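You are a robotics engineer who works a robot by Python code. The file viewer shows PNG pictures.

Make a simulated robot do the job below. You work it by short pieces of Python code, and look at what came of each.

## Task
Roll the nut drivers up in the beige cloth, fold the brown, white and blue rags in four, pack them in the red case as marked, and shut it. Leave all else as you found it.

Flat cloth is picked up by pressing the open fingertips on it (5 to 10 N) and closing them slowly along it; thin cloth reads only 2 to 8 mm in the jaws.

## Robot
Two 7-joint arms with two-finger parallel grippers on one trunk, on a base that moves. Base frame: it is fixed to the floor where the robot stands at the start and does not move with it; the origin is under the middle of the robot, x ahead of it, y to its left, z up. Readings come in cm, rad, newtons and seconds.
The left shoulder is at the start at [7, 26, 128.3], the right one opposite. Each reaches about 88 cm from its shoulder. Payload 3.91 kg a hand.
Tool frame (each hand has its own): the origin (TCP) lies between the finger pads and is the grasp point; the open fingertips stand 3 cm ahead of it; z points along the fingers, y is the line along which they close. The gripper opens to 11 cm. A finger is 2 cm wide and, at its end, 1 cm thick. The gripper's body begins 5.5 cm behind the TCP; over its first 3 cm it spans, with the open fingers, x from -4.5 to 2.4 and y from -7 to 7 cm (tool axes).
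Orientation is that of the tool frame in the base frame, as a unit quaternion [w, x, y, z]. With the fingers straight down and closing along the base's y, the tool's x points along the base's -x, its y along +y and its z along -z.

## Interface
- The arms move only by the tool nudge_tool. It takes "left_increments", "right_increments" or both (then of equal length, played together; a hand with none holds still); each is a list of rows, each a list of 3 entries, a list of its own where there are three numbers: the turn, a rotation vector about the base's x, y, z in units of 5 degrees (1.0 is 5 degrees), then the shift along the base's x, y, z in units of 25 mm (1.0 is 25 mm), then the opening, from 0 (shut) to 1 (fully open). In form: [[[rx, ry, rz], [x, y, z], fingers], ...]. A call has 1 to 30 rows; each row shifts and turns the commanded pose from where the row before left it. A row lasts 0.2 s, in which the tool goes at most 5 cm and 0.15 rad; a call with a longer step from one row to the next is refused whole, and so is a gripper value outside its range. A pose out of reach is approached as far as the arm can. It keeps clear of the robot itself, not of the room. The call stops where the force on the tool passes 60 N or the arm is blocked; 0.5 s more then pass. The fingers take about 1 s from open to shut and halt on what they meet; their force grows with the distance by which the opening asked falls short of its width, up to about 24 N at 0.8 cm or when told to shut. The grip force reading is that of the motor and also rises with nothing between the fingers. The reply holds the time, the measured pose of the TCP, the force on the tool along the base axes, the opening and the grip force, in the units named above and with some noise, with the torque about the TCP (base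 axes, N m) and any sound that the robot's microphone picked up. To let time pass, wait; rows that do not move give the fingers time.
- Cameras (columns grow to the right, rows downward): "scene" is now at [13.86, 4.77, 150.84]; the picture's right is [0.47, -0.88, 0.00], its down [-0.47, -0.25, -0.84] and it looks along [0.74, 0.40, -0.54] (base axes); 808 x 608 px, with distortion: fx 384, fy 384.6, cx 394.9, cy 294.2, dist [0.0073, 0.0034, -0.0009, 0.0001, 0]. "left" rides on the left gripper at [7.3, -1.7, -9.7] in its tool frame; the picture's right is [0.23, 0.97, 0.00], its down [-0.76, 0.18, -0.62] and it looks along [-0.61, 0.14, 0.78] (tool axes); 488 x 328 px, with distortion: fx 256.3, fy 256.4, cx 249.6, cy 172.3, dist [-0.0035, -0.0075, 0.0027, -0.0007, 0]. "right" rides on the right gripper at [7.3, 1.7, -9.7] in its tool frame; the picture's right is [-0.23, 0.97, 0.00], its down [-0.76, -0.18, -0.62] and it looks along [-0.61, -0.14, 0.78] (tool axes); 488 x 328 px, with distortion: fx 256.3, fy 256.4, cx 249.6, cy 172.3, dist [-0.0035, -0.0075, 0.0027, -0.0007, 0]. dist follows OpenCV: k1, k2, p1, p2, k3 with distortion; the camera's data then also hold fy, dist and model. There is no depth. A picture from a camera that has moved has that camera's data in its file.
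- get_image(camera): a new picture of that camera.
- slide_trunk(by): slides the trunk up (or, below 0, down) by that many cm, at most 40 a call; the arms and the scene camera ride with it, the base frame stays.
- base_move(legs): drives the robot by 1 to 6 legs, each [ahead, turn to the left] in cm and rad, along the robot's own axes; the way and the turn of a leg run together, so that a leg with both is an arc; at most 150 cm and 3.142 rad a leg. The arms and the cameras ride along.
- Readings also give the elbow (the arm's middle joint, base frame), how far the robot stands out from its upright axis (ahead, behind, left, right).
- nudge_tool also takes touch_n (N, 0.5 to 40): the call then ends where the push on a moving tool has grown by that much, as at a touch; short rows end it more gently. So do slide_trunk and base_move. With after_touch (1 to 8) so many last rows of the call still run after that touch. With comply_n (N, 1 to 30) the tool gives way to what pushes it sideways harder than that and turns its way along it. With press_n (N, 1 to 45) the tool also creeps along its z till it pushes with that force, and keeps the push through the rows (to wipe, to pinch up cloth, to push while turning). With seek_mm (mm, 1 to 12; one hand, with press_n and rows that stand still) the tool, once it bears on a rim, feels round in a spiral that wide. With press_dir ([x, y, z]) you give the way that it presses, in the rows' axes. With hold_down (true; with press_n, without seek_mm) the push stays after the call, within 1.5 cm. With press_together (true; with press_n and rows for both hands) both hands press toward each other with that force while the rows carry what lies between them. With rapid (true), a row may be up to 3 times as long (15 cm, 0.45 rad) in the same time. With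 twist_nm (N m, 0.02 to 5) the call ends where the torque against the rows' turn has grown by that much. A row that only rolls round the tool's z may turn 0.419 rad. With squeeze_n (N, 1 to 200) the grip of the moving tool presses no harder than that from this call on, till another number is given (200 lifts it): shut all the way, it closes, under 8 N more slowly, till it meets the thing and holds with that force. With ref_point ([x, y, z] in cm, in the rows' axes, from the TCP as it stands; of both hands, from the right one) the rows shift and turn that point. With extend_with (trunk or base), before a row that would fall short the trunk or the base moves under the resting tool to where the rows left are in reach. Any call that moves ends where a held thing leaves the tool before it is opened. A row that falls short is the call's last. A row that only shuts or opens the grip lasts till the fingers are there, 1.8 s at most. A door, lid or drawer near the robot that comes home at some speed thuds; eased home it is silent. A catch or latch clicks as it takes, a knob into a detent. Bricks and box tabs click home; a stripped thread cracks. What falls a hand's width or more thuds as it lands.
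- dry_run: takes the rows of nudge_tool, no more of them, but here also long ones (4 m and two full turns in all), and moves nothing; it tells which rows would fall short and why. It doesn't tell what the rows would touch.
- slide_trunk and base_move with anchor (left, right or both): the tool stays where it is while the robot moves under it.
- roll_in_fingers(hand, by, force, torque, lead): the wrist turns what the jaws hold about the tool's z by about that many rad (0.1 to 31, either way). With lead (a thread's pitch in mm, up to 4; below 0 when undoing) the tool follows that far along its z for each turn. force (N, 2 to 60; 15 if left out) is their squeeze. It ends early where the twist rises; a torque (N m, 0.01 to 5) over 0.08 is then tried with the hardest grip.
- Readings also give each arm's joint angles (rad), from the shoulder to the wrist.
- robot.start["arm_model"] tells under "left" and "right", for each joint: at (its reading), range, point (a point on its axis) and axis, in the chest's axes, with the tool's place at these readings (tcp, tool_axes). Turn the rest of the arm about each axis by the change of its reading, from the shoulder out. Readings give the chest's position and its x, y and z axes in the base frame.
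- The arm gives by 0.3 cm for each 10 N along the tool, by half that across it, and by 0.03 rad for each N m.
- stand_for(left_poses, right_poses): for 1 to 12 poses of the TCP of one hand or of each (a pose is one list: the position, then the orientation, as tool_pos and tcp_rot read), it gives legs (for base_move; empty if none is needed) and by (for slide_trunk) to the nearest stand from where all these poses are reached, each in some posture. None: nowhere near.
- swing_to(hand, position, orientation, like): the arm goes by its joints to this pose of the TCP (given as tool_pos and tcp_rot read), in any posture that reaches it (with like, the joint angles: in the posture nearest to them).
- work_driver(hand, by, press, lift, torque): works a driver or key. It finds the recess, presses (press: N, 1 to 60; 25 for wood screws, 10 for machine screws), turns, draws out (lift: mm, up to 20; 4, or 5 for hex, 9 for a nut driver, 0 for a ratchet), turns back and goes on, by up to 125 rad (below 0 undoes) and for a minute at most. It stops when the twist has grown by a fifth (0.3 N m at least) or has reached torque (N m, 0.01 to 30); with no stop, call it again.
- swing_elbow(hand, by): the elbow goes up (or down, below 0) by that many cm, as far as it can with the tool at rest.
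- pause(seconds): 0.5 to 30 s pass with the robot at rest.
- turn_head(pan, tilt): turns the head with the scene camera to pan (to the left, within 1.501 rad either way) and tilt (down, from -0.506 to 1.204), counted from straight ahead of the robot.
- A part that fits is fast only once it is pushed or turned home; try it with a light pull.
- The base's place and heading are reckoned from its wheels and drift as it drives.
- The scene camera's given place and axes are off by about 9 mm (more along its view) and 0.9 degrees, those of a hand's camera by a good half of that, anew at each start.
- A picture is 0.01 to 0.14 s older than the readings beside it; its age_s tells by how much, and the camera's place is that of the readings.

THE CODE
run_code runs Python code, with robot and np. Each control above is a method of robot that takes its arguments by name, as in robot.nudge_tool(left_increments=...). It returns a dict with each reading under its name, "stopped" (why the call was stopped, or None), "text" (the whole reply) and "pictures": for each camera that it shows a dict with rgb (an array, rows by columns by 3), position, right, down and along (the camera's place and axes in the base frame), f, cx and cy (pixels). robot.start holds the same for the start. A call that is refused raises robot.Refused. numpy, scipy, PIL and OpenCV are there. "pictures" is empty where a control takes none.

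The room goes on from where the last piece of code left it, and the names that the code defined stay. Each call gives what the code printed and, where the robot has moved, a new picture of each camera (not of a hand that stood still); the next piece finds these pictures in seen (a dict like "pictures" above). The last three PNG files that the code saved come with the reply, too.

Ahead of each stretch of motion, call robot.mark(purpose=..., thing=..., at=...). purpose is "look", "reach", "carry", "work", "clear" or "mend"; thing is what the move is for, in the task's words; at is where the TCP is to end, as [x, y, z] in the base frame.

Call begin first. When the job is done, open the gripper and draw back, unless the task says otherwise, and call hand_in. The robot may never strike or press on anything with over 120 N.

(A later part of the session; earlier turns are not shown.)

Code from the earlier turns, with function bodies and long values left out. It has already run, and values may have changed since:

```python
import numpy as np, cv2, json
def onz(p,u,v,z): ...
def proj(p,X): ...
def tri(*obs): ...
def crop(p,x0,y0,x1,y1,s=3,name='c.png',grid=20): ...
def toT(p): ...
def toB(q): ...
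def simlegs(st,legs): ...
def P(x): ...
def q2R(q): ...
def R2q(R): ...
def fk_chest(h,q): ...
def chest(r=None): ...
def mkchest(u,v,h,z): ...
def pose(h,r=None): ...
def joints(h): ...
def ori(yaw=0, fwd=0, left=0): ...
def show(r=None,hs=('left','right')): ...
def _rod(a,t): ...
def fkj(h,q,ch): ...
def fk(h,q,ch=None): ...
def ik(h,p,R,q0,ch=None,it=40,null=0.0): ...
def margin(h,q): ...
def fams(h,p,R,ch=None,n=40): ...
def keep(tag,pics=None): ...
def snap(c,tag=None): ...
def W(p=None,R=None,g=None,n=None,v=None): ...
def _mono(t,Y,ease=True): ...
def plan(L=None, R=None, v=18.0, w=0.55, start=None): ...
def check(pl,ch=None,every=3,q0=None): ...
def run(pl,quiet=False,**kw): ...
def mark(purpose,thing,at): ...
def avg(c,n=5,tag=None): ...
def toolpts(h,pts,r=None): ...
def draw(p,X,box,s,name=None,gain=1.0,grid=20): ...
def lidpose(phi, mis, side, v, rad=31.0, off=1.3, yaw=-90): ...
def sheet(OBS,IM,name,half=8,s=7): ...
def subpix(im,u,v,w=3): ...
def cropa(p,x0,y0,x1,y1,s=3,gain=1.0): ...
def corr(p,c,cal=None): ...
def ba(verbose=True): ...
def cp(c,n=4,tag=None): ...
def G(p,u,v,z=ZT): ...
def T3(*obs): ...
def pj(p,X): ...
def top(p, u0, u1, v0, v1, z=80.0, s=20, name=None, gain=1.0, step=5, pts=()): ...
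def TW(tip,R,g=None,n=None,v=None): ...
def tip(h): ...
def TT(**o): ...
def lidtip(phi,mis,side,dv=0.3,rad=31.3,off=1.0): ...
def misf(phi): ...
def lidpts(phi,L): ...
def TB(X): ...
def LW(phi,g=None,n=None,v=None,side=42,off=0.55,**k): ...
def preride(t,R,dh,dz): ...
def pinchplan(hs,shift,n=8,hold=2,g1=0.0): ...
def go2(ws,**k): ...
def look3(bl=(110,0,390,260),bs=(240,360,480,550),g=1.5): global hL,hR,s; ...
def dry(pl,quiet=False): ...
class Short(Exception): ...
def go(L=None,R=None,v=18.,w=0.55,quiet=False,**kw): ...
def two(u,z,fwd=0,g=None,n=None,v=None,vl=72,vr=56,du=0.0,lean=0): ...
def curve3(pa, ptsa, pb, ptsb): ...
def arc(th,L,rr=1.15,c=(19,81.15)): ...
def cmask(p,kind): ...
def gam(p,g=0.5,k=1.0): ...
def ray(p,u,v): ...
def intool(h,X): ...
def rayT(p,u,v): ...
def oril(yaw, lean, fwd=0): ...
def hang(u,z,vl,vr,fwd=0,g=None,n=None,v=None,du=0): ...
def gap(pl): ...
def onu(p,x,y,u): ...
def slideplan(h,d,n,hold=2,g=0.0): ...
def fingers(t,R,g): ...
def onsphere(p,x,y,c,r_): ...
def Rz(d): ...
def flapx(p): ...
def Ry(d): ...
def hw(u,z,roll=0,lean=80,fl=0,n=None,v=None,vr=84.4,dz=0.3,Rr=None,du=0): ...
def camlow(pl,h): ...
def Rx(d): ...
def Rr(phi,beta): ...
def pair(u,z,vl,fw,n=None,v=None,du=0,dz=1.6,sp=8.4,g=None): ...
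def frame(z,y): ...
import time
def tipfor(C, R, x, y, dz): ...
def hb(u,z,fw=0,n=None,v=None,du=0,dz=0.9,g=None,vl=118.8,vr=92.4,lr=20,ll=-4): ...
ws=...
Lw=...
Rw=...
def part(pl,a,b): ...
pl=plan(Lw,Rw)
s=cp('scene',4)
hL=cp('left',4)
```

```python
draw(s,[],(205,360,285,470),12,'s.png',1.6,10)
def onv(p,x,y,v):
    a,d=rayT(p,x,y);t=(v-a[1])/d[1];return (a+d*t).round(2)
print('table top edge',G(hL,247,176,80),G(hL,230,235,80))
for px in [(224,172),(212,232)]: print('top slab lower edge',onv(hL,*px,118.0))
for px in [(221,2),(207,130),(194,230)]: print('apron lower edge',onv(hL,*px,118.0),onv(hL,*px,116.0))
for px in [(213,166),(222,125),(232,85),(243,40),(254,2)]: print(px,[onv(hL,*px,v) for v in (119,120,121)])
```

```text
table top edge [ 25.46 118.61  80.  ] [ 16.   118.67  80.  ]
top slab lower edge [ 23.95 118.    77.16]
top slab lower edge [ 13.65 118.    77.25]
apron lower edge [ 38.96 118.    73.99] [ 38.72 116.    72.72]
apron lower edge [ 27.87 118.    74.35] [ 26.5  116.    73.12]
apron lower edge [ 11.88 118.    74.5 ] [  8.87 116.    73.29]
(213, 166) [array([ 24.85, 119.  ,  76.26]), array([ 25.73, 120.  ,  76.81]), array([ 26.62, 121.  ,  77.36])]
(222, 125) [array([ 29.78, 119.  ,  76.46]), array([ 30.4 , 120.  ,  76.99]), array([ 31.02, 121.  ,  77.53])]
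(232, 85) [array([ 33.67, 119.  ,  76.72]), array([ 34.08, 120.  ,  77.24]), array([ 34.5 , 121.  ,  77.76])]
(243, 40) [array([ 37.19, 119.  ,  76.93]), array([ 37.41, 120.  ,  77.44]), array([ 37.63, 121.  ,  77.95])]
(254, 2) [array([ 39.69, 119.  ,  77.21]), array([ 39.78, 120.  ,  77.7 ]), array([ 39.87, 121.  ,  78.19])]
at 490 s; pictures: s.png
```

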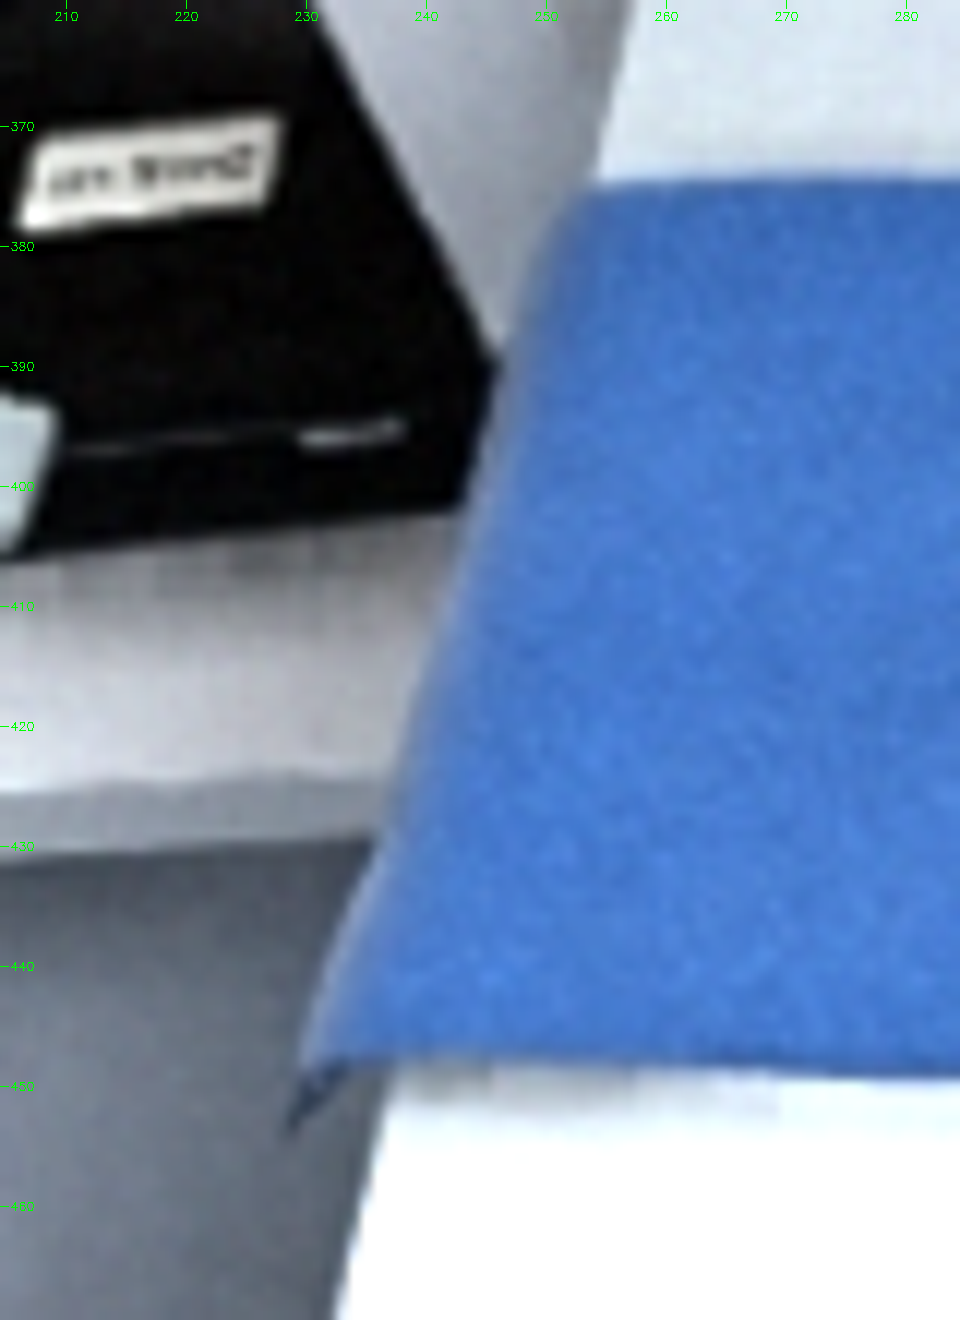

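```python
print(T3((hL,213,166),(s,228.5,454.5)))
print('scene table edge',G(s,236.5,452,80),G(s,254.5,373,80),G(s,232,469,80))
for px in [(222,125),(232,85),(243,40),(254,2)]:
    for v in (119.5,120,120.5):
        X=onv(hL,*px,v);print(px,X,np.round(pj(s,X),1))
draw(hL,[],(170,0,330,200),7,'l.png',3.5,10)
```

```text
(array([ 26.17, 120.57,  77.1 ]), [0.05, 0.05])
scene table edge [ 25.28 118.13  80.  ] [ 41.48 118.34  80.  ] [ 22.39 118.2   80.  ]
(222, 125) [ 30.09 119.5   76.73] [[240.4 434. ]]
(222, 125) [ 30.4  120.    76.99] [[237.7 432. ]]
(222, 125) [ 30.71 120.5   77.26] [[235.  429.9]]
(232, 85) [ 33.88 119.5   76.98] [[244.5 414.8]]
(232, 85) [ 34.08 120.    77.24] [[241.8 413.4]]
(232, 85) [ 34.29 120.5   77.5 ] [[239.1 411.9]]
(243, 40) [ 37.3  119.5   77.19] [[248.1 398.6]]
(243, 40) [ 37.41 120.    77.44] [[245.3 397.6]]
(243, 40) [ 37.52 120.5   77.7 ] [[242.6 396.6]]
(254, 2) [ 39.74 119.5   77.45] [[250.3 387.3]]
(254, 2) [ 39.78 120.    77.7 ] [[247.6 386.6]]
(254, 2) [ 39.82 120.5   77.95] [[244.8 385.9]]
at 490 s; pictures: l.png
```

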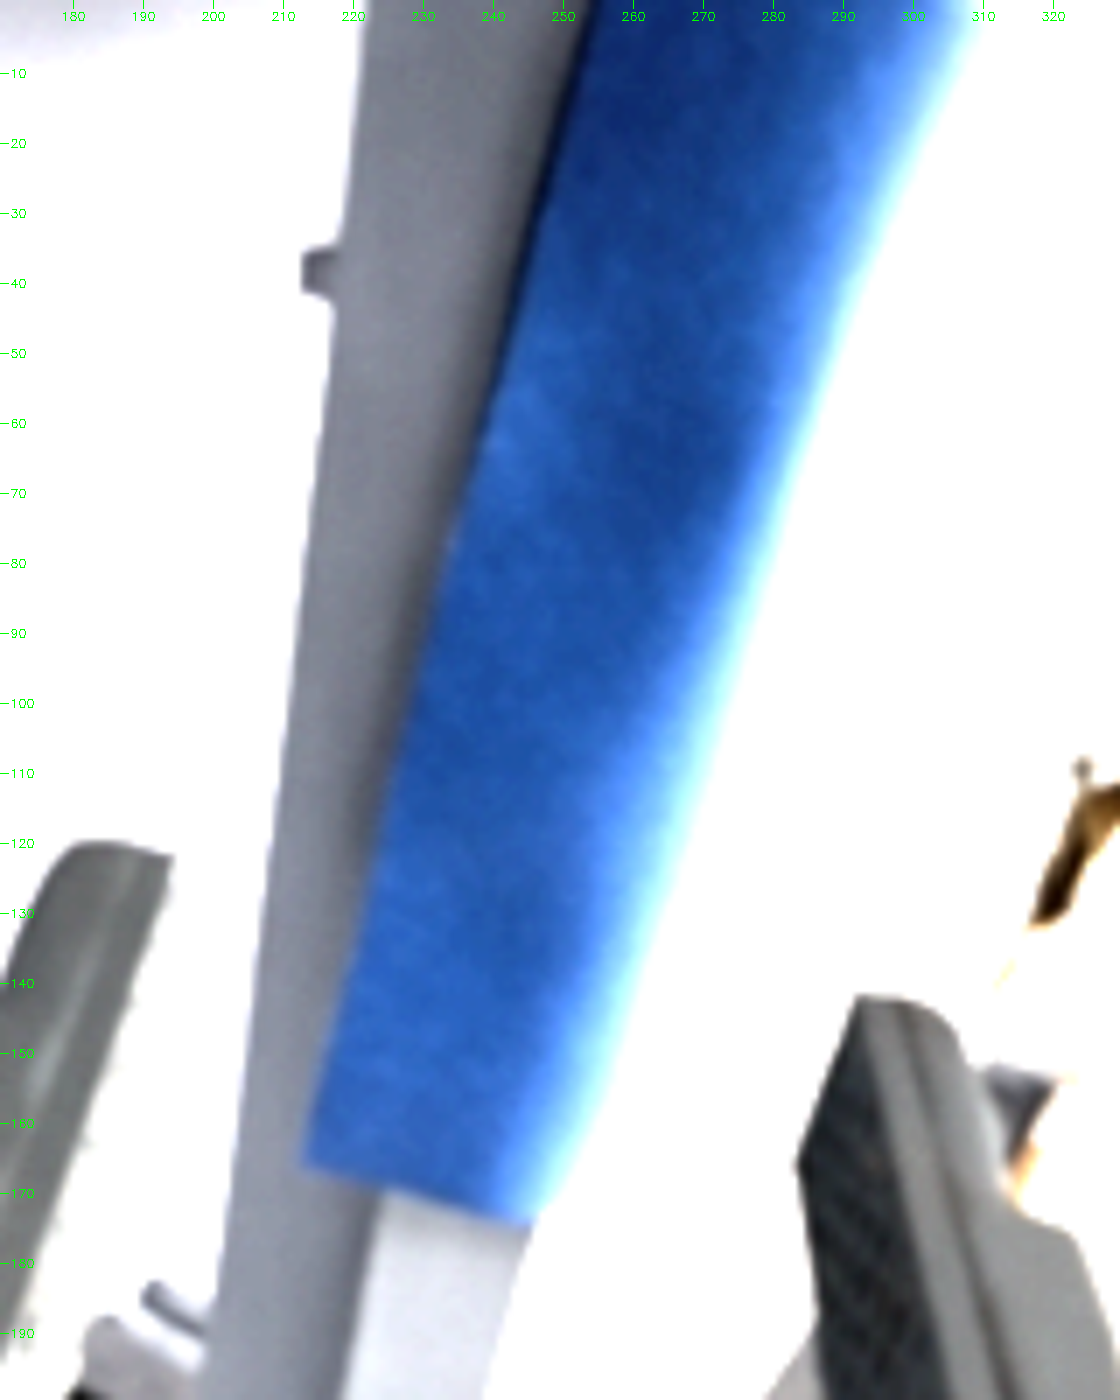

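```python
def low(v,z,lean,g,u=33.5,n=None,vv=None,yw=0):
    # (v,z): inner tip edge of the lower finger
    R_=Rz(yw)@ori(180,0,-lean);return TW(np.array([u,v,z])+R_[:,1]*g/2,R_,g,n,vv)
for ln in (72,76,80,85):
    Lw=[low(122.5,76.2,ln,5.8),low(118.65,76.2,ln,5.8),low(118.65,77.4,ln,5.8)]
    pl=plan(Lw);print(ln);check(pl);dry(pl)
```

```text
72
left rows 5 worst (np.float64(0.0), 5) min margin 0.75 q end [ 0.85  0.81 -1.56  0.99 -0.48  1.1  -1.17] elbow [ 13. 141. 109.] [ 14. 145. 114.]
DRY(x1): ['every row is in reach']
76
left rows 6 worst (np.float64(0.0), 6) min margin 0.63 q end [ 0.83  0.78 -1.56  0.91 -0.46  1.21 -1.17] elbow [ 13. 140. 108.] [ 14. 145. 114.]
DRY(x1): ['every row is in reach']
80
left rows 6 worst (np.float64(0.0), 6) min margin 0.5 q end [ 0.81  0.74 -1.57  0.82 -0.39  1.32 -1.15] elbow [ 13. 138. 106.] [ 14. 145. 114.]
DRY(x1): ['every row is in reach']
85
left rows 7 worst (np.float64(0.01), 4) min margin 0.29 q end [ 0.77  0.69 -1.57  0.7  -0.23  1.46 -1.03] elbow [ 13. 135. 103.] [ 14. 145. 114.]
DRY(x1): ['every row is in reach']
at 490 s; pictures: scene
```

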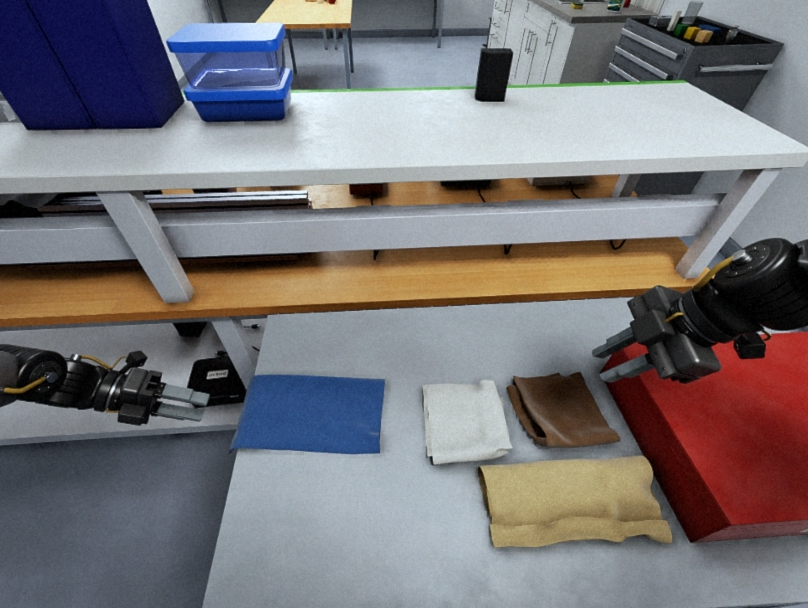

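```python
Lw=[low(122.8,76.0,82,5.8,vv=10),low(118.75,75.9,84,5.8,vv=6)]
mark('reach','blue rag',Lw[-1]['p'])
go(Lw)
hL0=hL
hL=cp('left',4); s=cp('scene',4)
draw(hL,[],(130,20,370,260),5,'l.png',3.0,10)
for a,b in [((213,166),None)]: pass
print(np.round(pj(hL,[26.17,120.57,77.1]),1),np.round(pj(hL,[33.5,119.5,77.0]),1),np.round(pj(hL,[33.5,120,77.2]),1),np.round(pj(hL,[24,118.2,80]),1),np.round(pj(hL,[24,118.2,77.2]),1))
```

```text
t 492.5 stopped None base [-17.8  92.3] -0.052 chest z 128.01
left [ 33.5  121.48  79.12] z [-0.   -0.99 -0.11] y [ 0.   -0.11  0.99] F [-1.  -0.6 -1. ] open 5.76 gf 0.0 q [ 0.77  0.64 -1.59  0.6  -0.3   1.5  -1.11] elb [ 14. 137. 105.]
["left joints allow a turn about the tool's z of: [2.793, -3.84]"]
[[193.  239.7]] [[209.1 144.5]] [[210.5 150.1]] [[233.  240.7]] [[200.  232.7]]
at 493 s; pictures: scene, left, l.png
```

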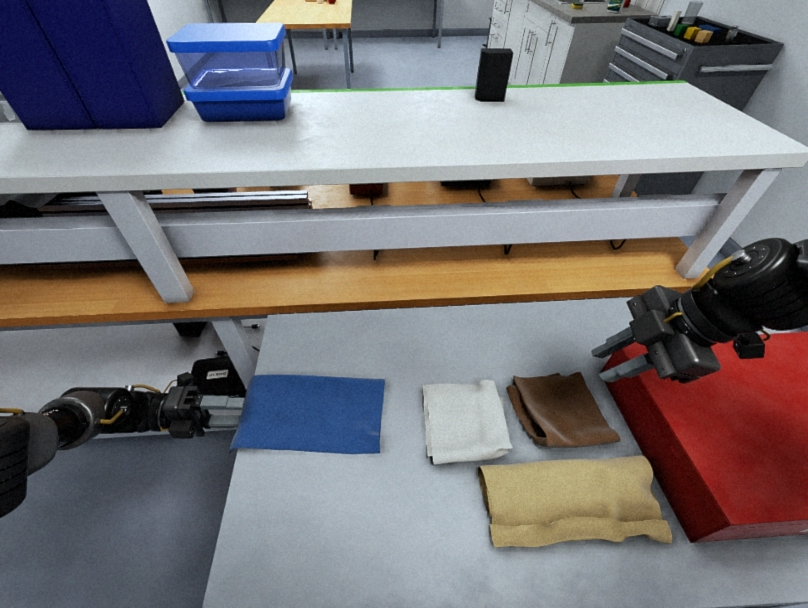

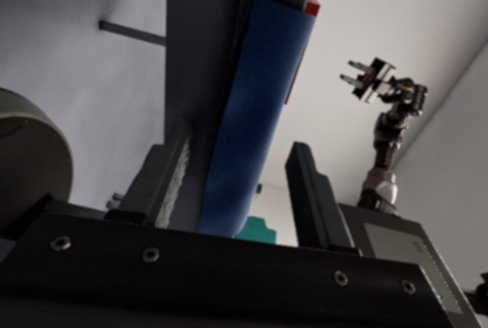

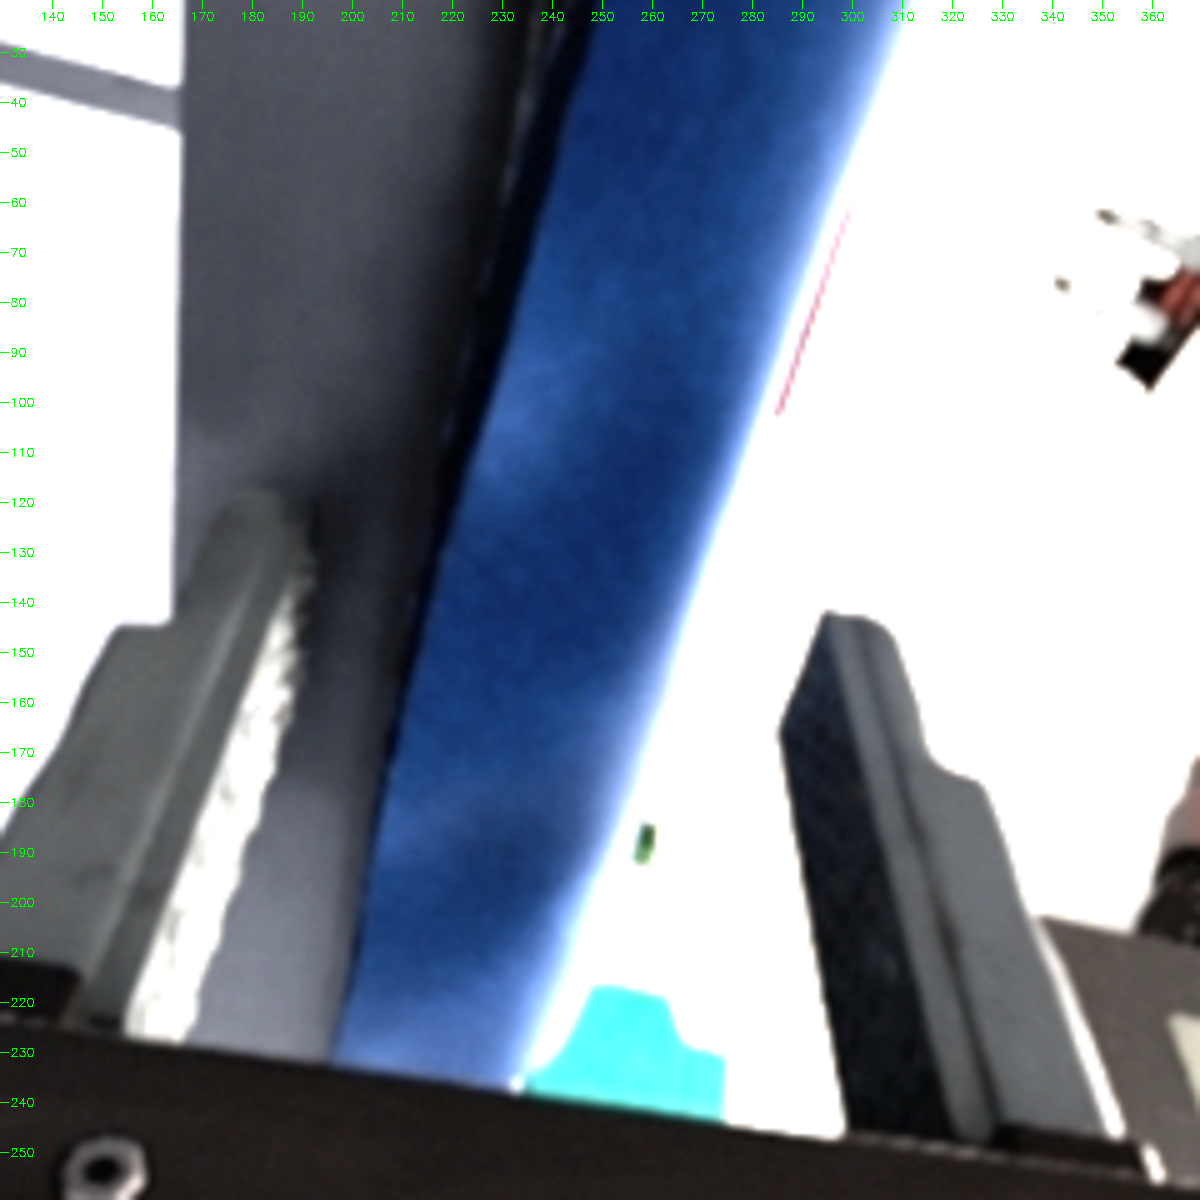

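```python
def c3(pA,ptsA,pB,ptsB):
    # for each pixel in A, the point on its ray whose picture in B lies on the polyline
    B=np.array(ptsB,float);out=[]
    for px in ptsA:
        best=None
        for v in np.arange(116,124,0.02):
            X=onv(pA,*px,v);q=np.array(pj(pB,X)).ravel();d=1e9
            for a,b in zip(B[:-1],B[1:]):
                t=np.clip((q-a)@(b-a)/((b-a)@(b-a)),0,1);d=min(d,np.linalg.norm(a+t*(b-a)-q))
            if best is None or d<best[0]: best=(d,X)
        out.append((best[1],round(best[0],1)))
    return out
for o in c3(hL,[(202,200),(210,160),(218,130),(227,100),(238,60),(248,22)],hL0,[(213,166),(222,125),(232,85),(243,40),(254,2)]): print(o)
print('slab lower edge',c3(hL,[(218,108),(236,28)],hL0,[(212,232),(224,172),(258,2)]))
print('apron lower',c3(hL,[(164.5,130),(166,30)],hL0,[(194,230),(207,130),(221,2)]))
```

```text
(array([ 30.16, 120.54,  77.26]), np.float64(0.0))
(array([ 33.02, 120.26,  77.3 ]), np.float64(0.0))
(array([ 35.01, 120.32,  77.45]), np.float64(0.1))
(array([ 36.74, 120.48,  77.64]), np.float64(0.0))
(array([ 38.54, 120.42,  77.77]), np.float64(0.0))
(array([ 39.95, 120.2 ,  77.85]), np.float64(2.9))
slab lower edge [(array([ 34.91, 117.66,  76.9 ]), np.float64(0.0)), (array([ 39.34, 118.36,  77.2 ]), np.float64(0.1))]
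apron lower [(array([ 31.97, 116.86,  73.5 ]), np.float64(0.0)), (array([ 38.21, 117.28,  73.56]), np.float64(0.1))]
at 493 s; pictures: none, as the robot has not moved
```

```python
Lw=[low(118.75,77.5,84,5.6,n=2),low(119.3,78.5,84,5.0,n=2),low(119.7,79.5,82,4.2,n=2),low(119.4,80.0,80,3.4,n=2)]
go(Lw)
hL=cp('left',4); s=cp('scene',4)
draw(hL,[],(130,20,370,260),5,'l.png',3.0,10)
draw(s,[],(195,360,285,470),10,'s.png',1.6,10)
```

```text
t 494.6 stopped None base [-17.8  92.3] -0.052 chest z 128.01
left [ 33.55 122.06  82.19] z [-0.   -0.99 -0.17] y [-0.   -0.17  0.99] F [-1.3 -0.7 -0.8] open 3.37 gf 0.1 q [ 0.82  0.78 -1.56  0.87 -0.38  1.32 -1.12] elb [ 13. 141. 108.]
["left joints allow a turn about the tool's z of: [3.142, -4.014]"]
at 495 s; pictures: scene, left, l.png, s.png
```

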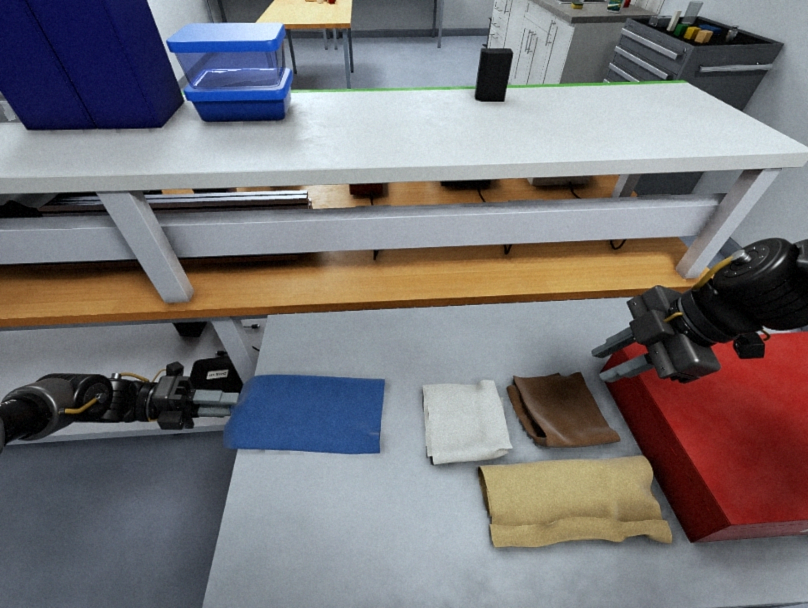

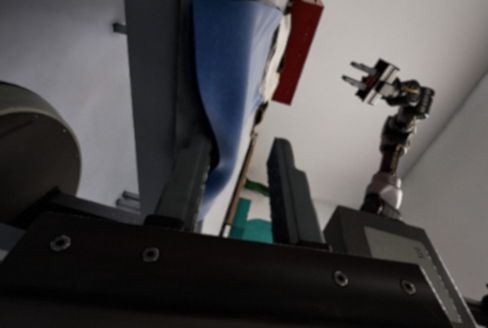

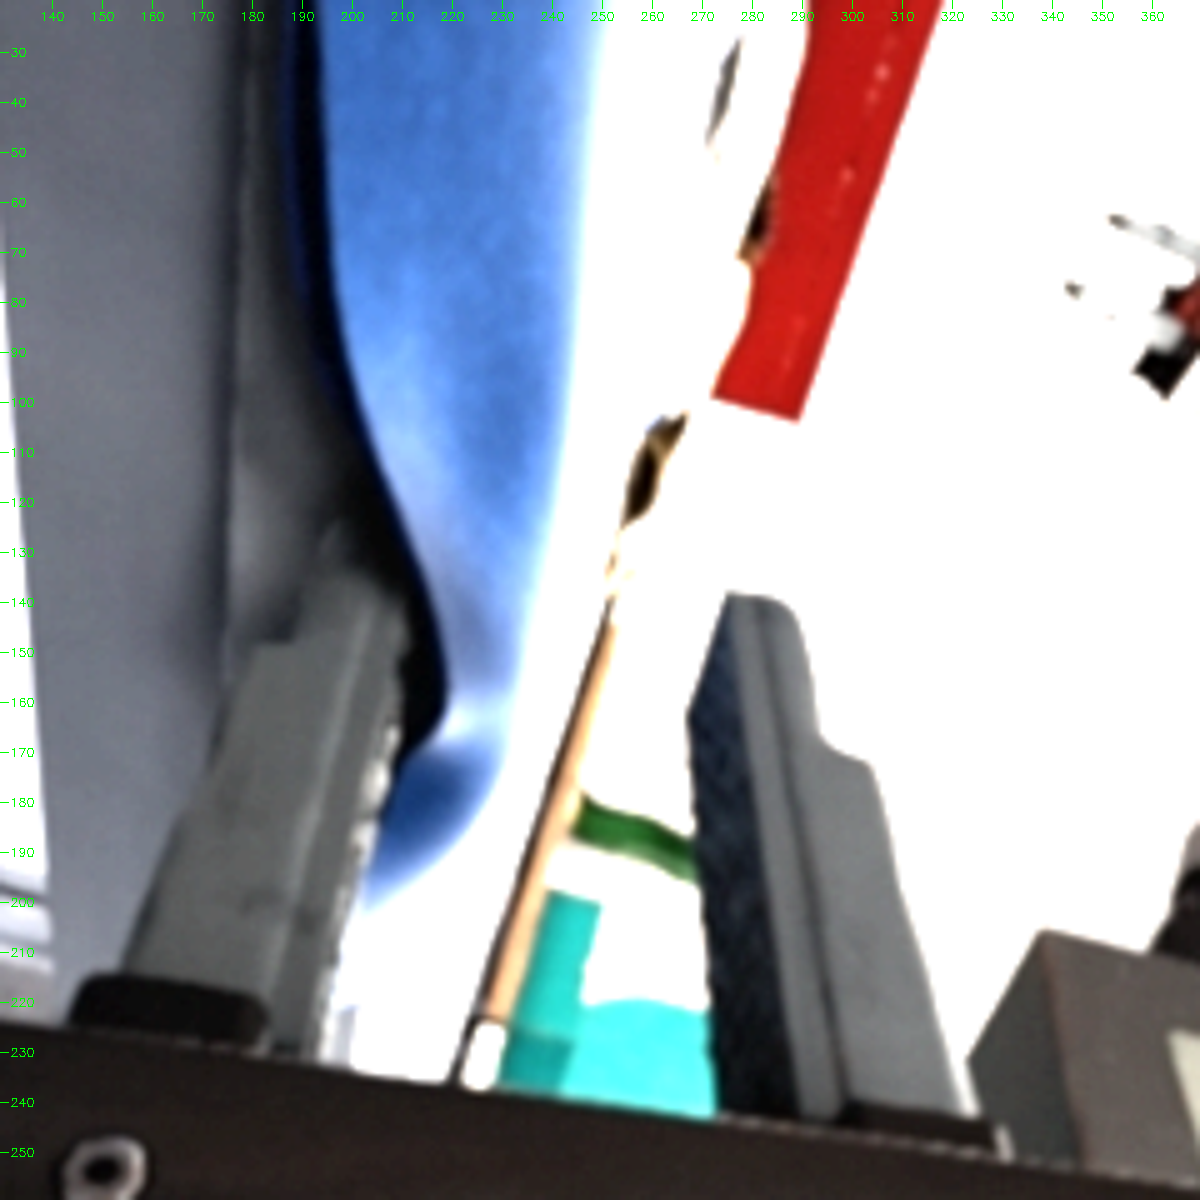

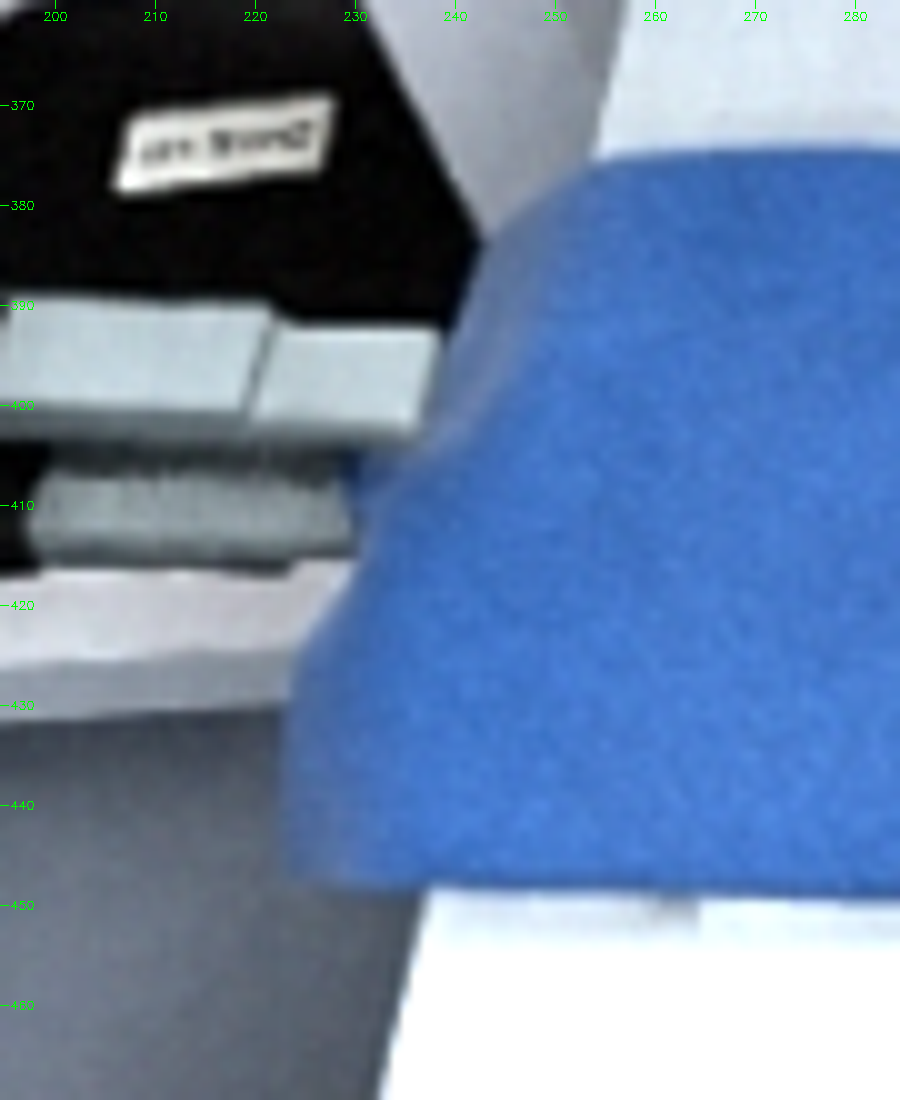

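```python
print(G(s,229.5,410,80.8),G(s,230,414,80.5),np.round(pj(s,[33.5,119.4,80.0]),1))
Lw=[low(118.8,80.3,78,2.2,n=3),low(118.8,80.35,76,0,n=4),W(n=3)]
go(Lw)
hL=cp('left',4); s=cp('scene',4)
draw(hL,[],(130,20,370,260),5,'l.png',3.0,10)
top(s,15,55,80,128,80.5,22,'t.png',1.4)
```

```text
[ 32.97 121.05  80.8 ] [ 32.31 120.89  80.5 ] [[240.3 409.1]]
t 496.7 stopped None base [-17.8  92.3] -0.052 chest z 128.01
left [ 33.49 121.69  81.05] z [-0.   -0.97 -0.25] y [ 0.   -0.25  0.97] F [-0.8 -0.8 -0.8] open 0.26 gf 24.1 q [ 0.84  0.79 -1.6   0.91 -0.39  1.22 -1.12] elb [ 13. 142. 109.]
["left joints allow a turn about the tool's z of: [3.316, -4.887]"]
at 497 s; pictures: scene, left, l.png, t.png
```

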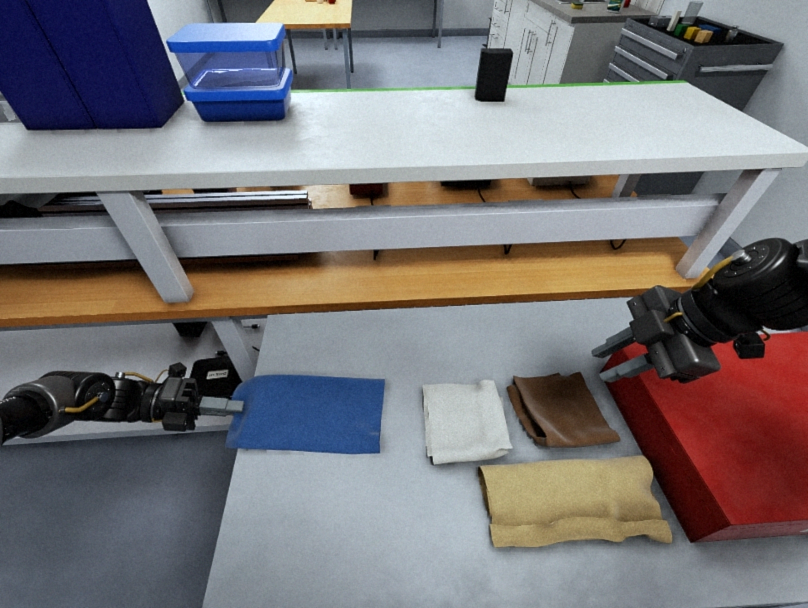

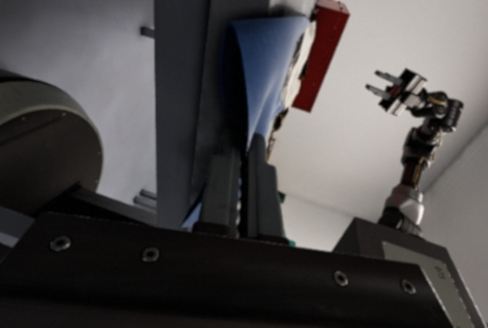

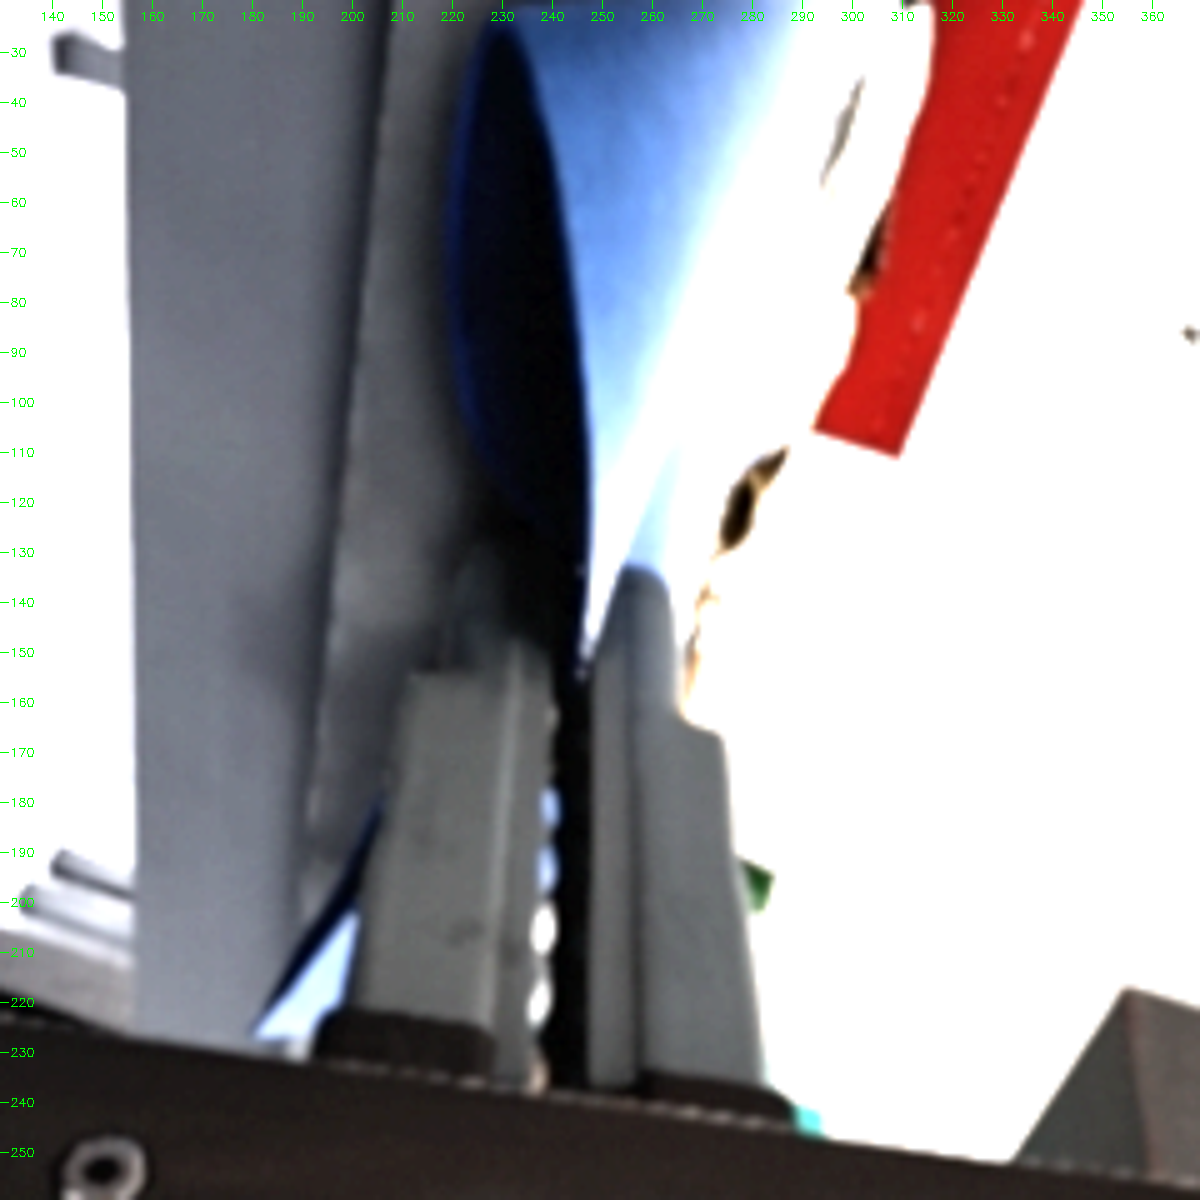

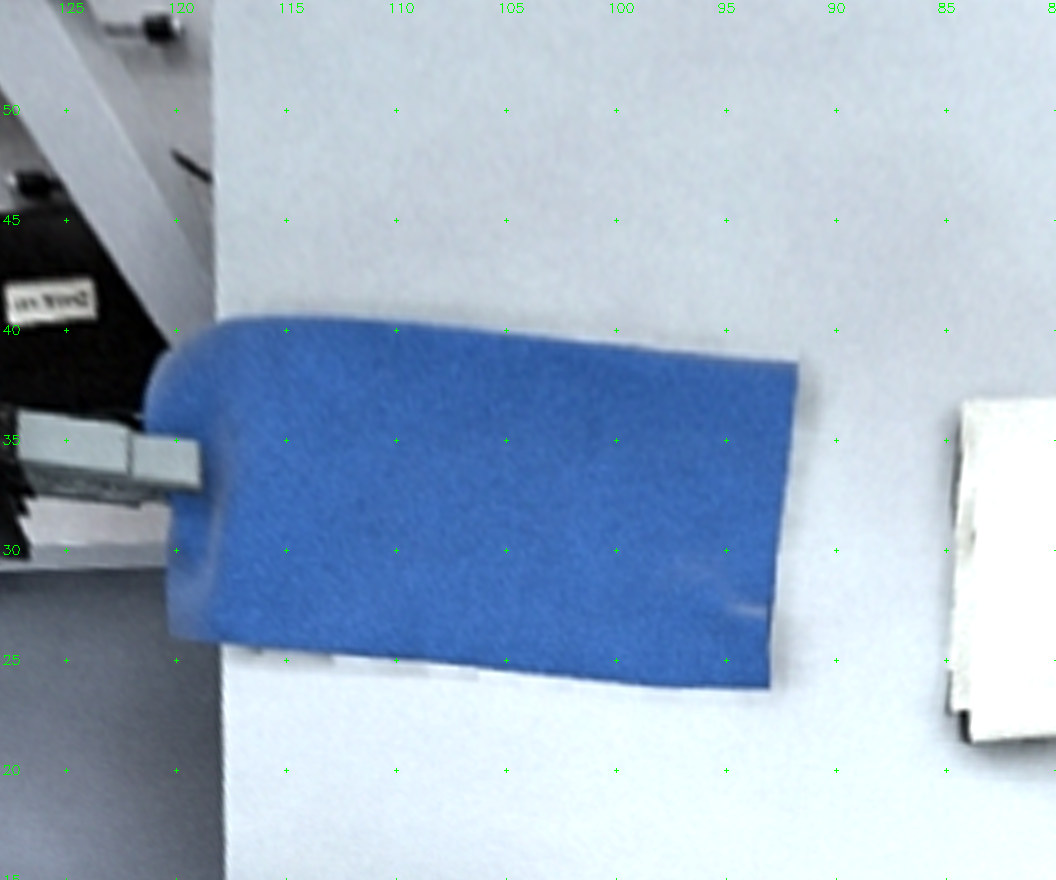

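```python
def f2(v,z,ln,g=None,vv=None,n=None,du=0): return TW([33.5+(v-118.8)*0.087+du,v,z],Rz(-4.5*min(1,(118.8-v)/10))@ori(180,0,ln),g,n,vv)
Lw=[f2(116.8,85,-60,vv=9),f2(112.3,89.6,-36,vv=10),f2(106.5,91.4,-10,vv=10),f2(101,89.9,8,vv=10)]
pl=plan(Lw+[f2(96.5,85.5,20),f2(94.6,82.2,25)]);check(pl);dry(pl,True)
mark('work','blue rag',f2(94.6,82.2,25)['p'])
go(Lw)
time.sleep(1)
hL=cp('left',4); s=cp('scene',4);hR=cp('right',4)
draw(s,[],(250,320,430,480),7,'s.png',1.6,20)
draw(hR,[],(190,100,350,220),7,'r.png',1.4,20)
```

```text
left rows 21 worst (np.float64(0.0), 21) min margin 0.05 q end [ 1.45 -0.35 -2.25  1.08 -1.38  0.14 -0.14] elbow [ 12. 101. 109.] [ 29. 146. 129.]
t 500.6 stopped None base [-17.8  92.3] -0.052 chest z 127.7
left [ 31.87 100.56  92.92] z [ 0.01  0.14 -0.99] y [-0.07 -0.99 -0.14] F [ 0.2  0.  -0.5] open 0.26 gf 23.7 q [ 1.68  0.12 -2.06  1.7  -1.22  0.04 -0.04] elb [ 29. 118. 130.]
["left joints allow a turn about the tool's z of: [3.142, -2.967]"]
at 502 s; pictures: scene, left, s.png, r.png
```

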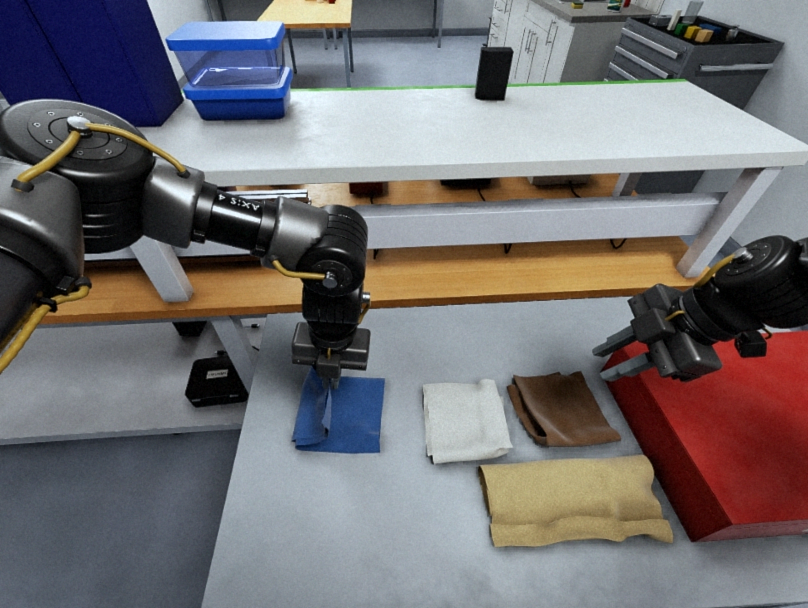

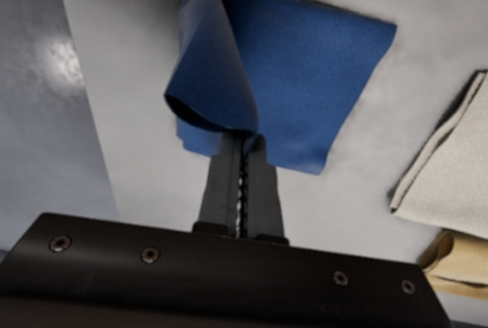

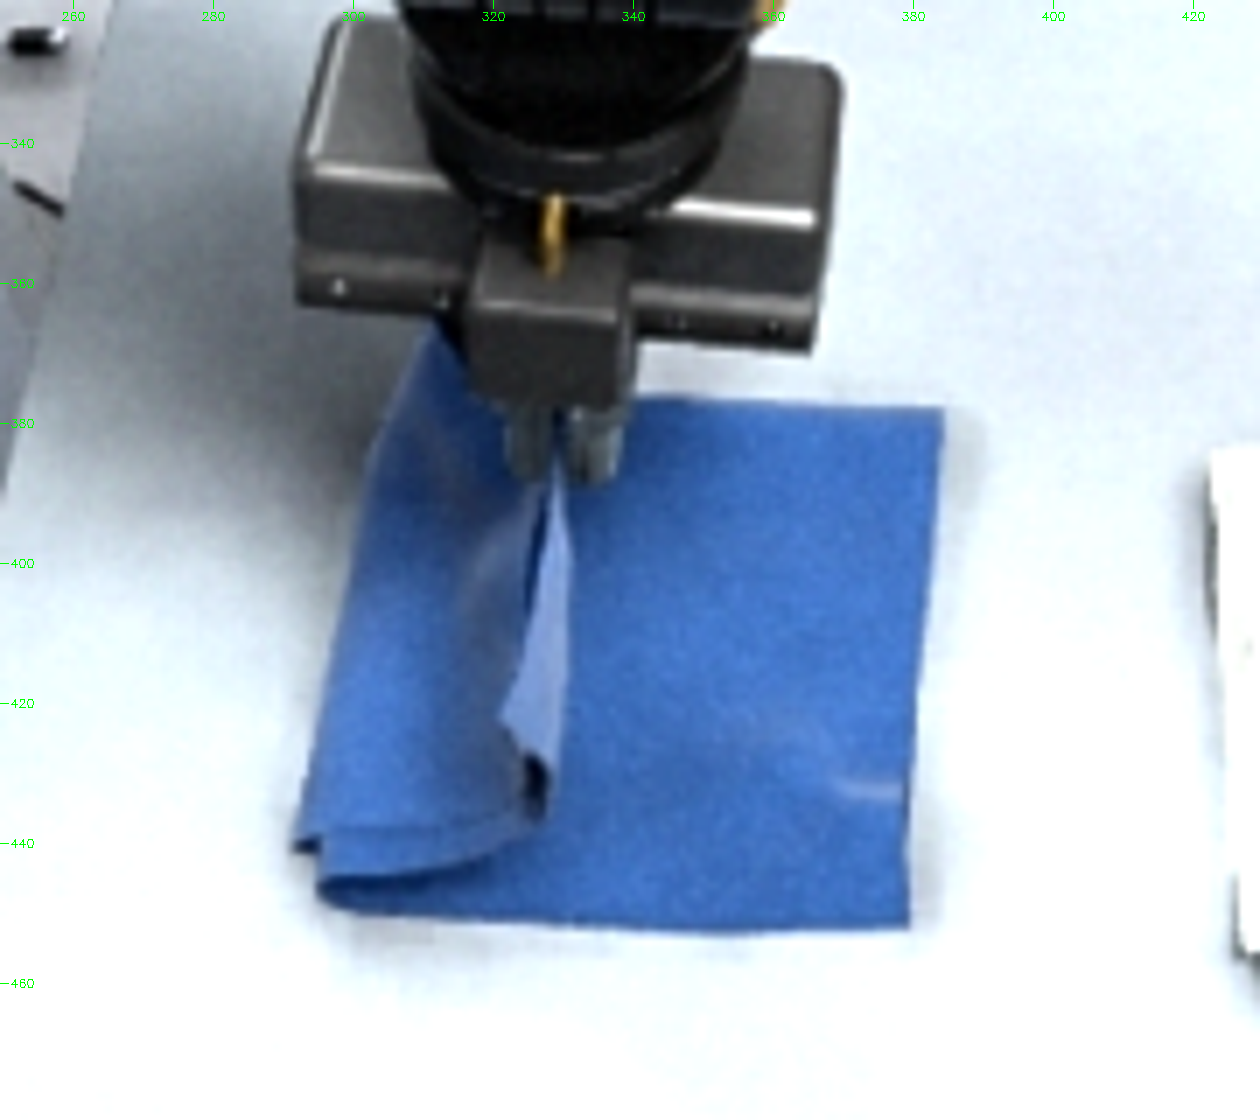

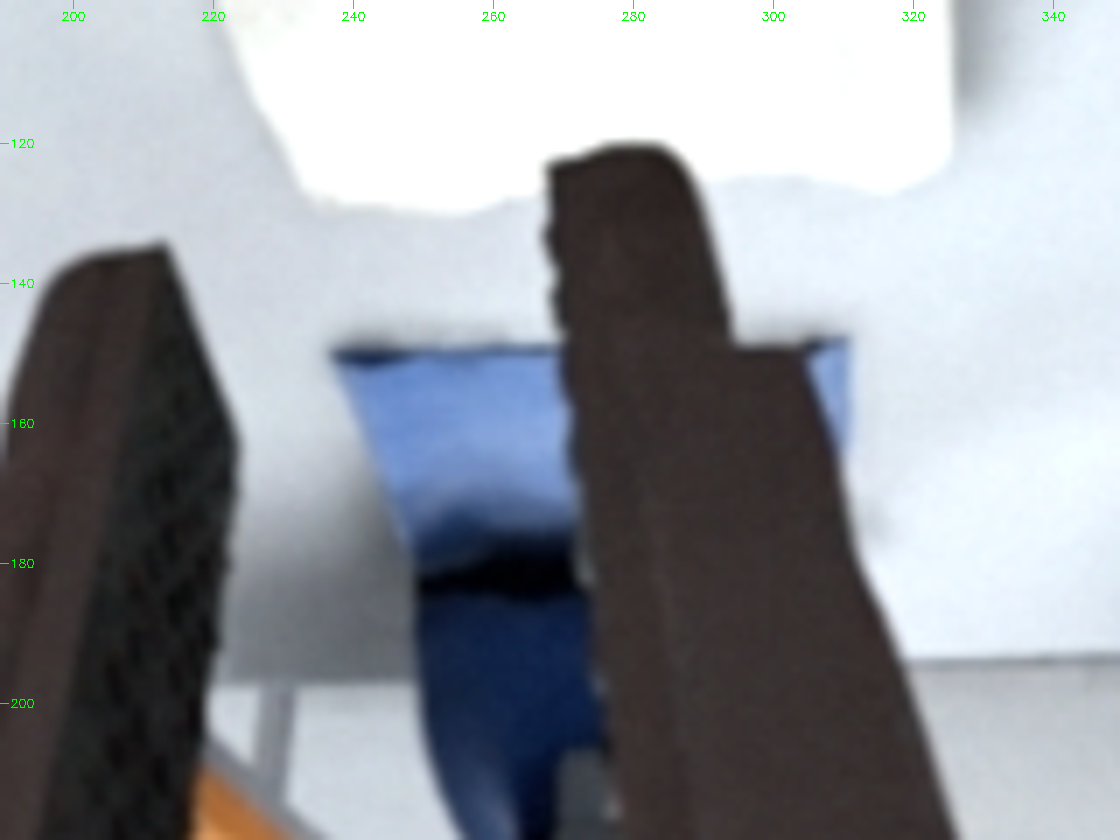

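```python
Lw=[f2(96.8,86,14,vv=9),f2(94.9,83.4,18,vv=7),f2(94.5,82.2,18,vv=4)]
mark('work','blue rag',Lw[-1]['p'])
go(Lw)
time.sleep(1)
hL=cp('left',4); s=cp('scene',4);hR=cp('right',4)
top(s,15,50,80,120,80.7,26,'t.png',1.4)
draw(hL,[],(60,0,420,260),4,'l.png',1.8)
```

```text
t 503.7 stopped None base [-17.8  92.3] -0.052 chest z 127.72
left [31.33 93.56 85.02] z [ 0.02  0.31 -0.95] y [-0.08 -0.95 -0.31] F [ 0.6  0.3 -0.5] open 0.26 gf 24.7 q [ 1.49 -0.24 -2.19  1.25 -1.28  0.09 -0.09] elb [ 26. 105. 123.]
["left joints allow a turn about the tool's z of: [3.142, -3.142]"]
at 504 s; pictures: scene, left, t.png, l.png
```

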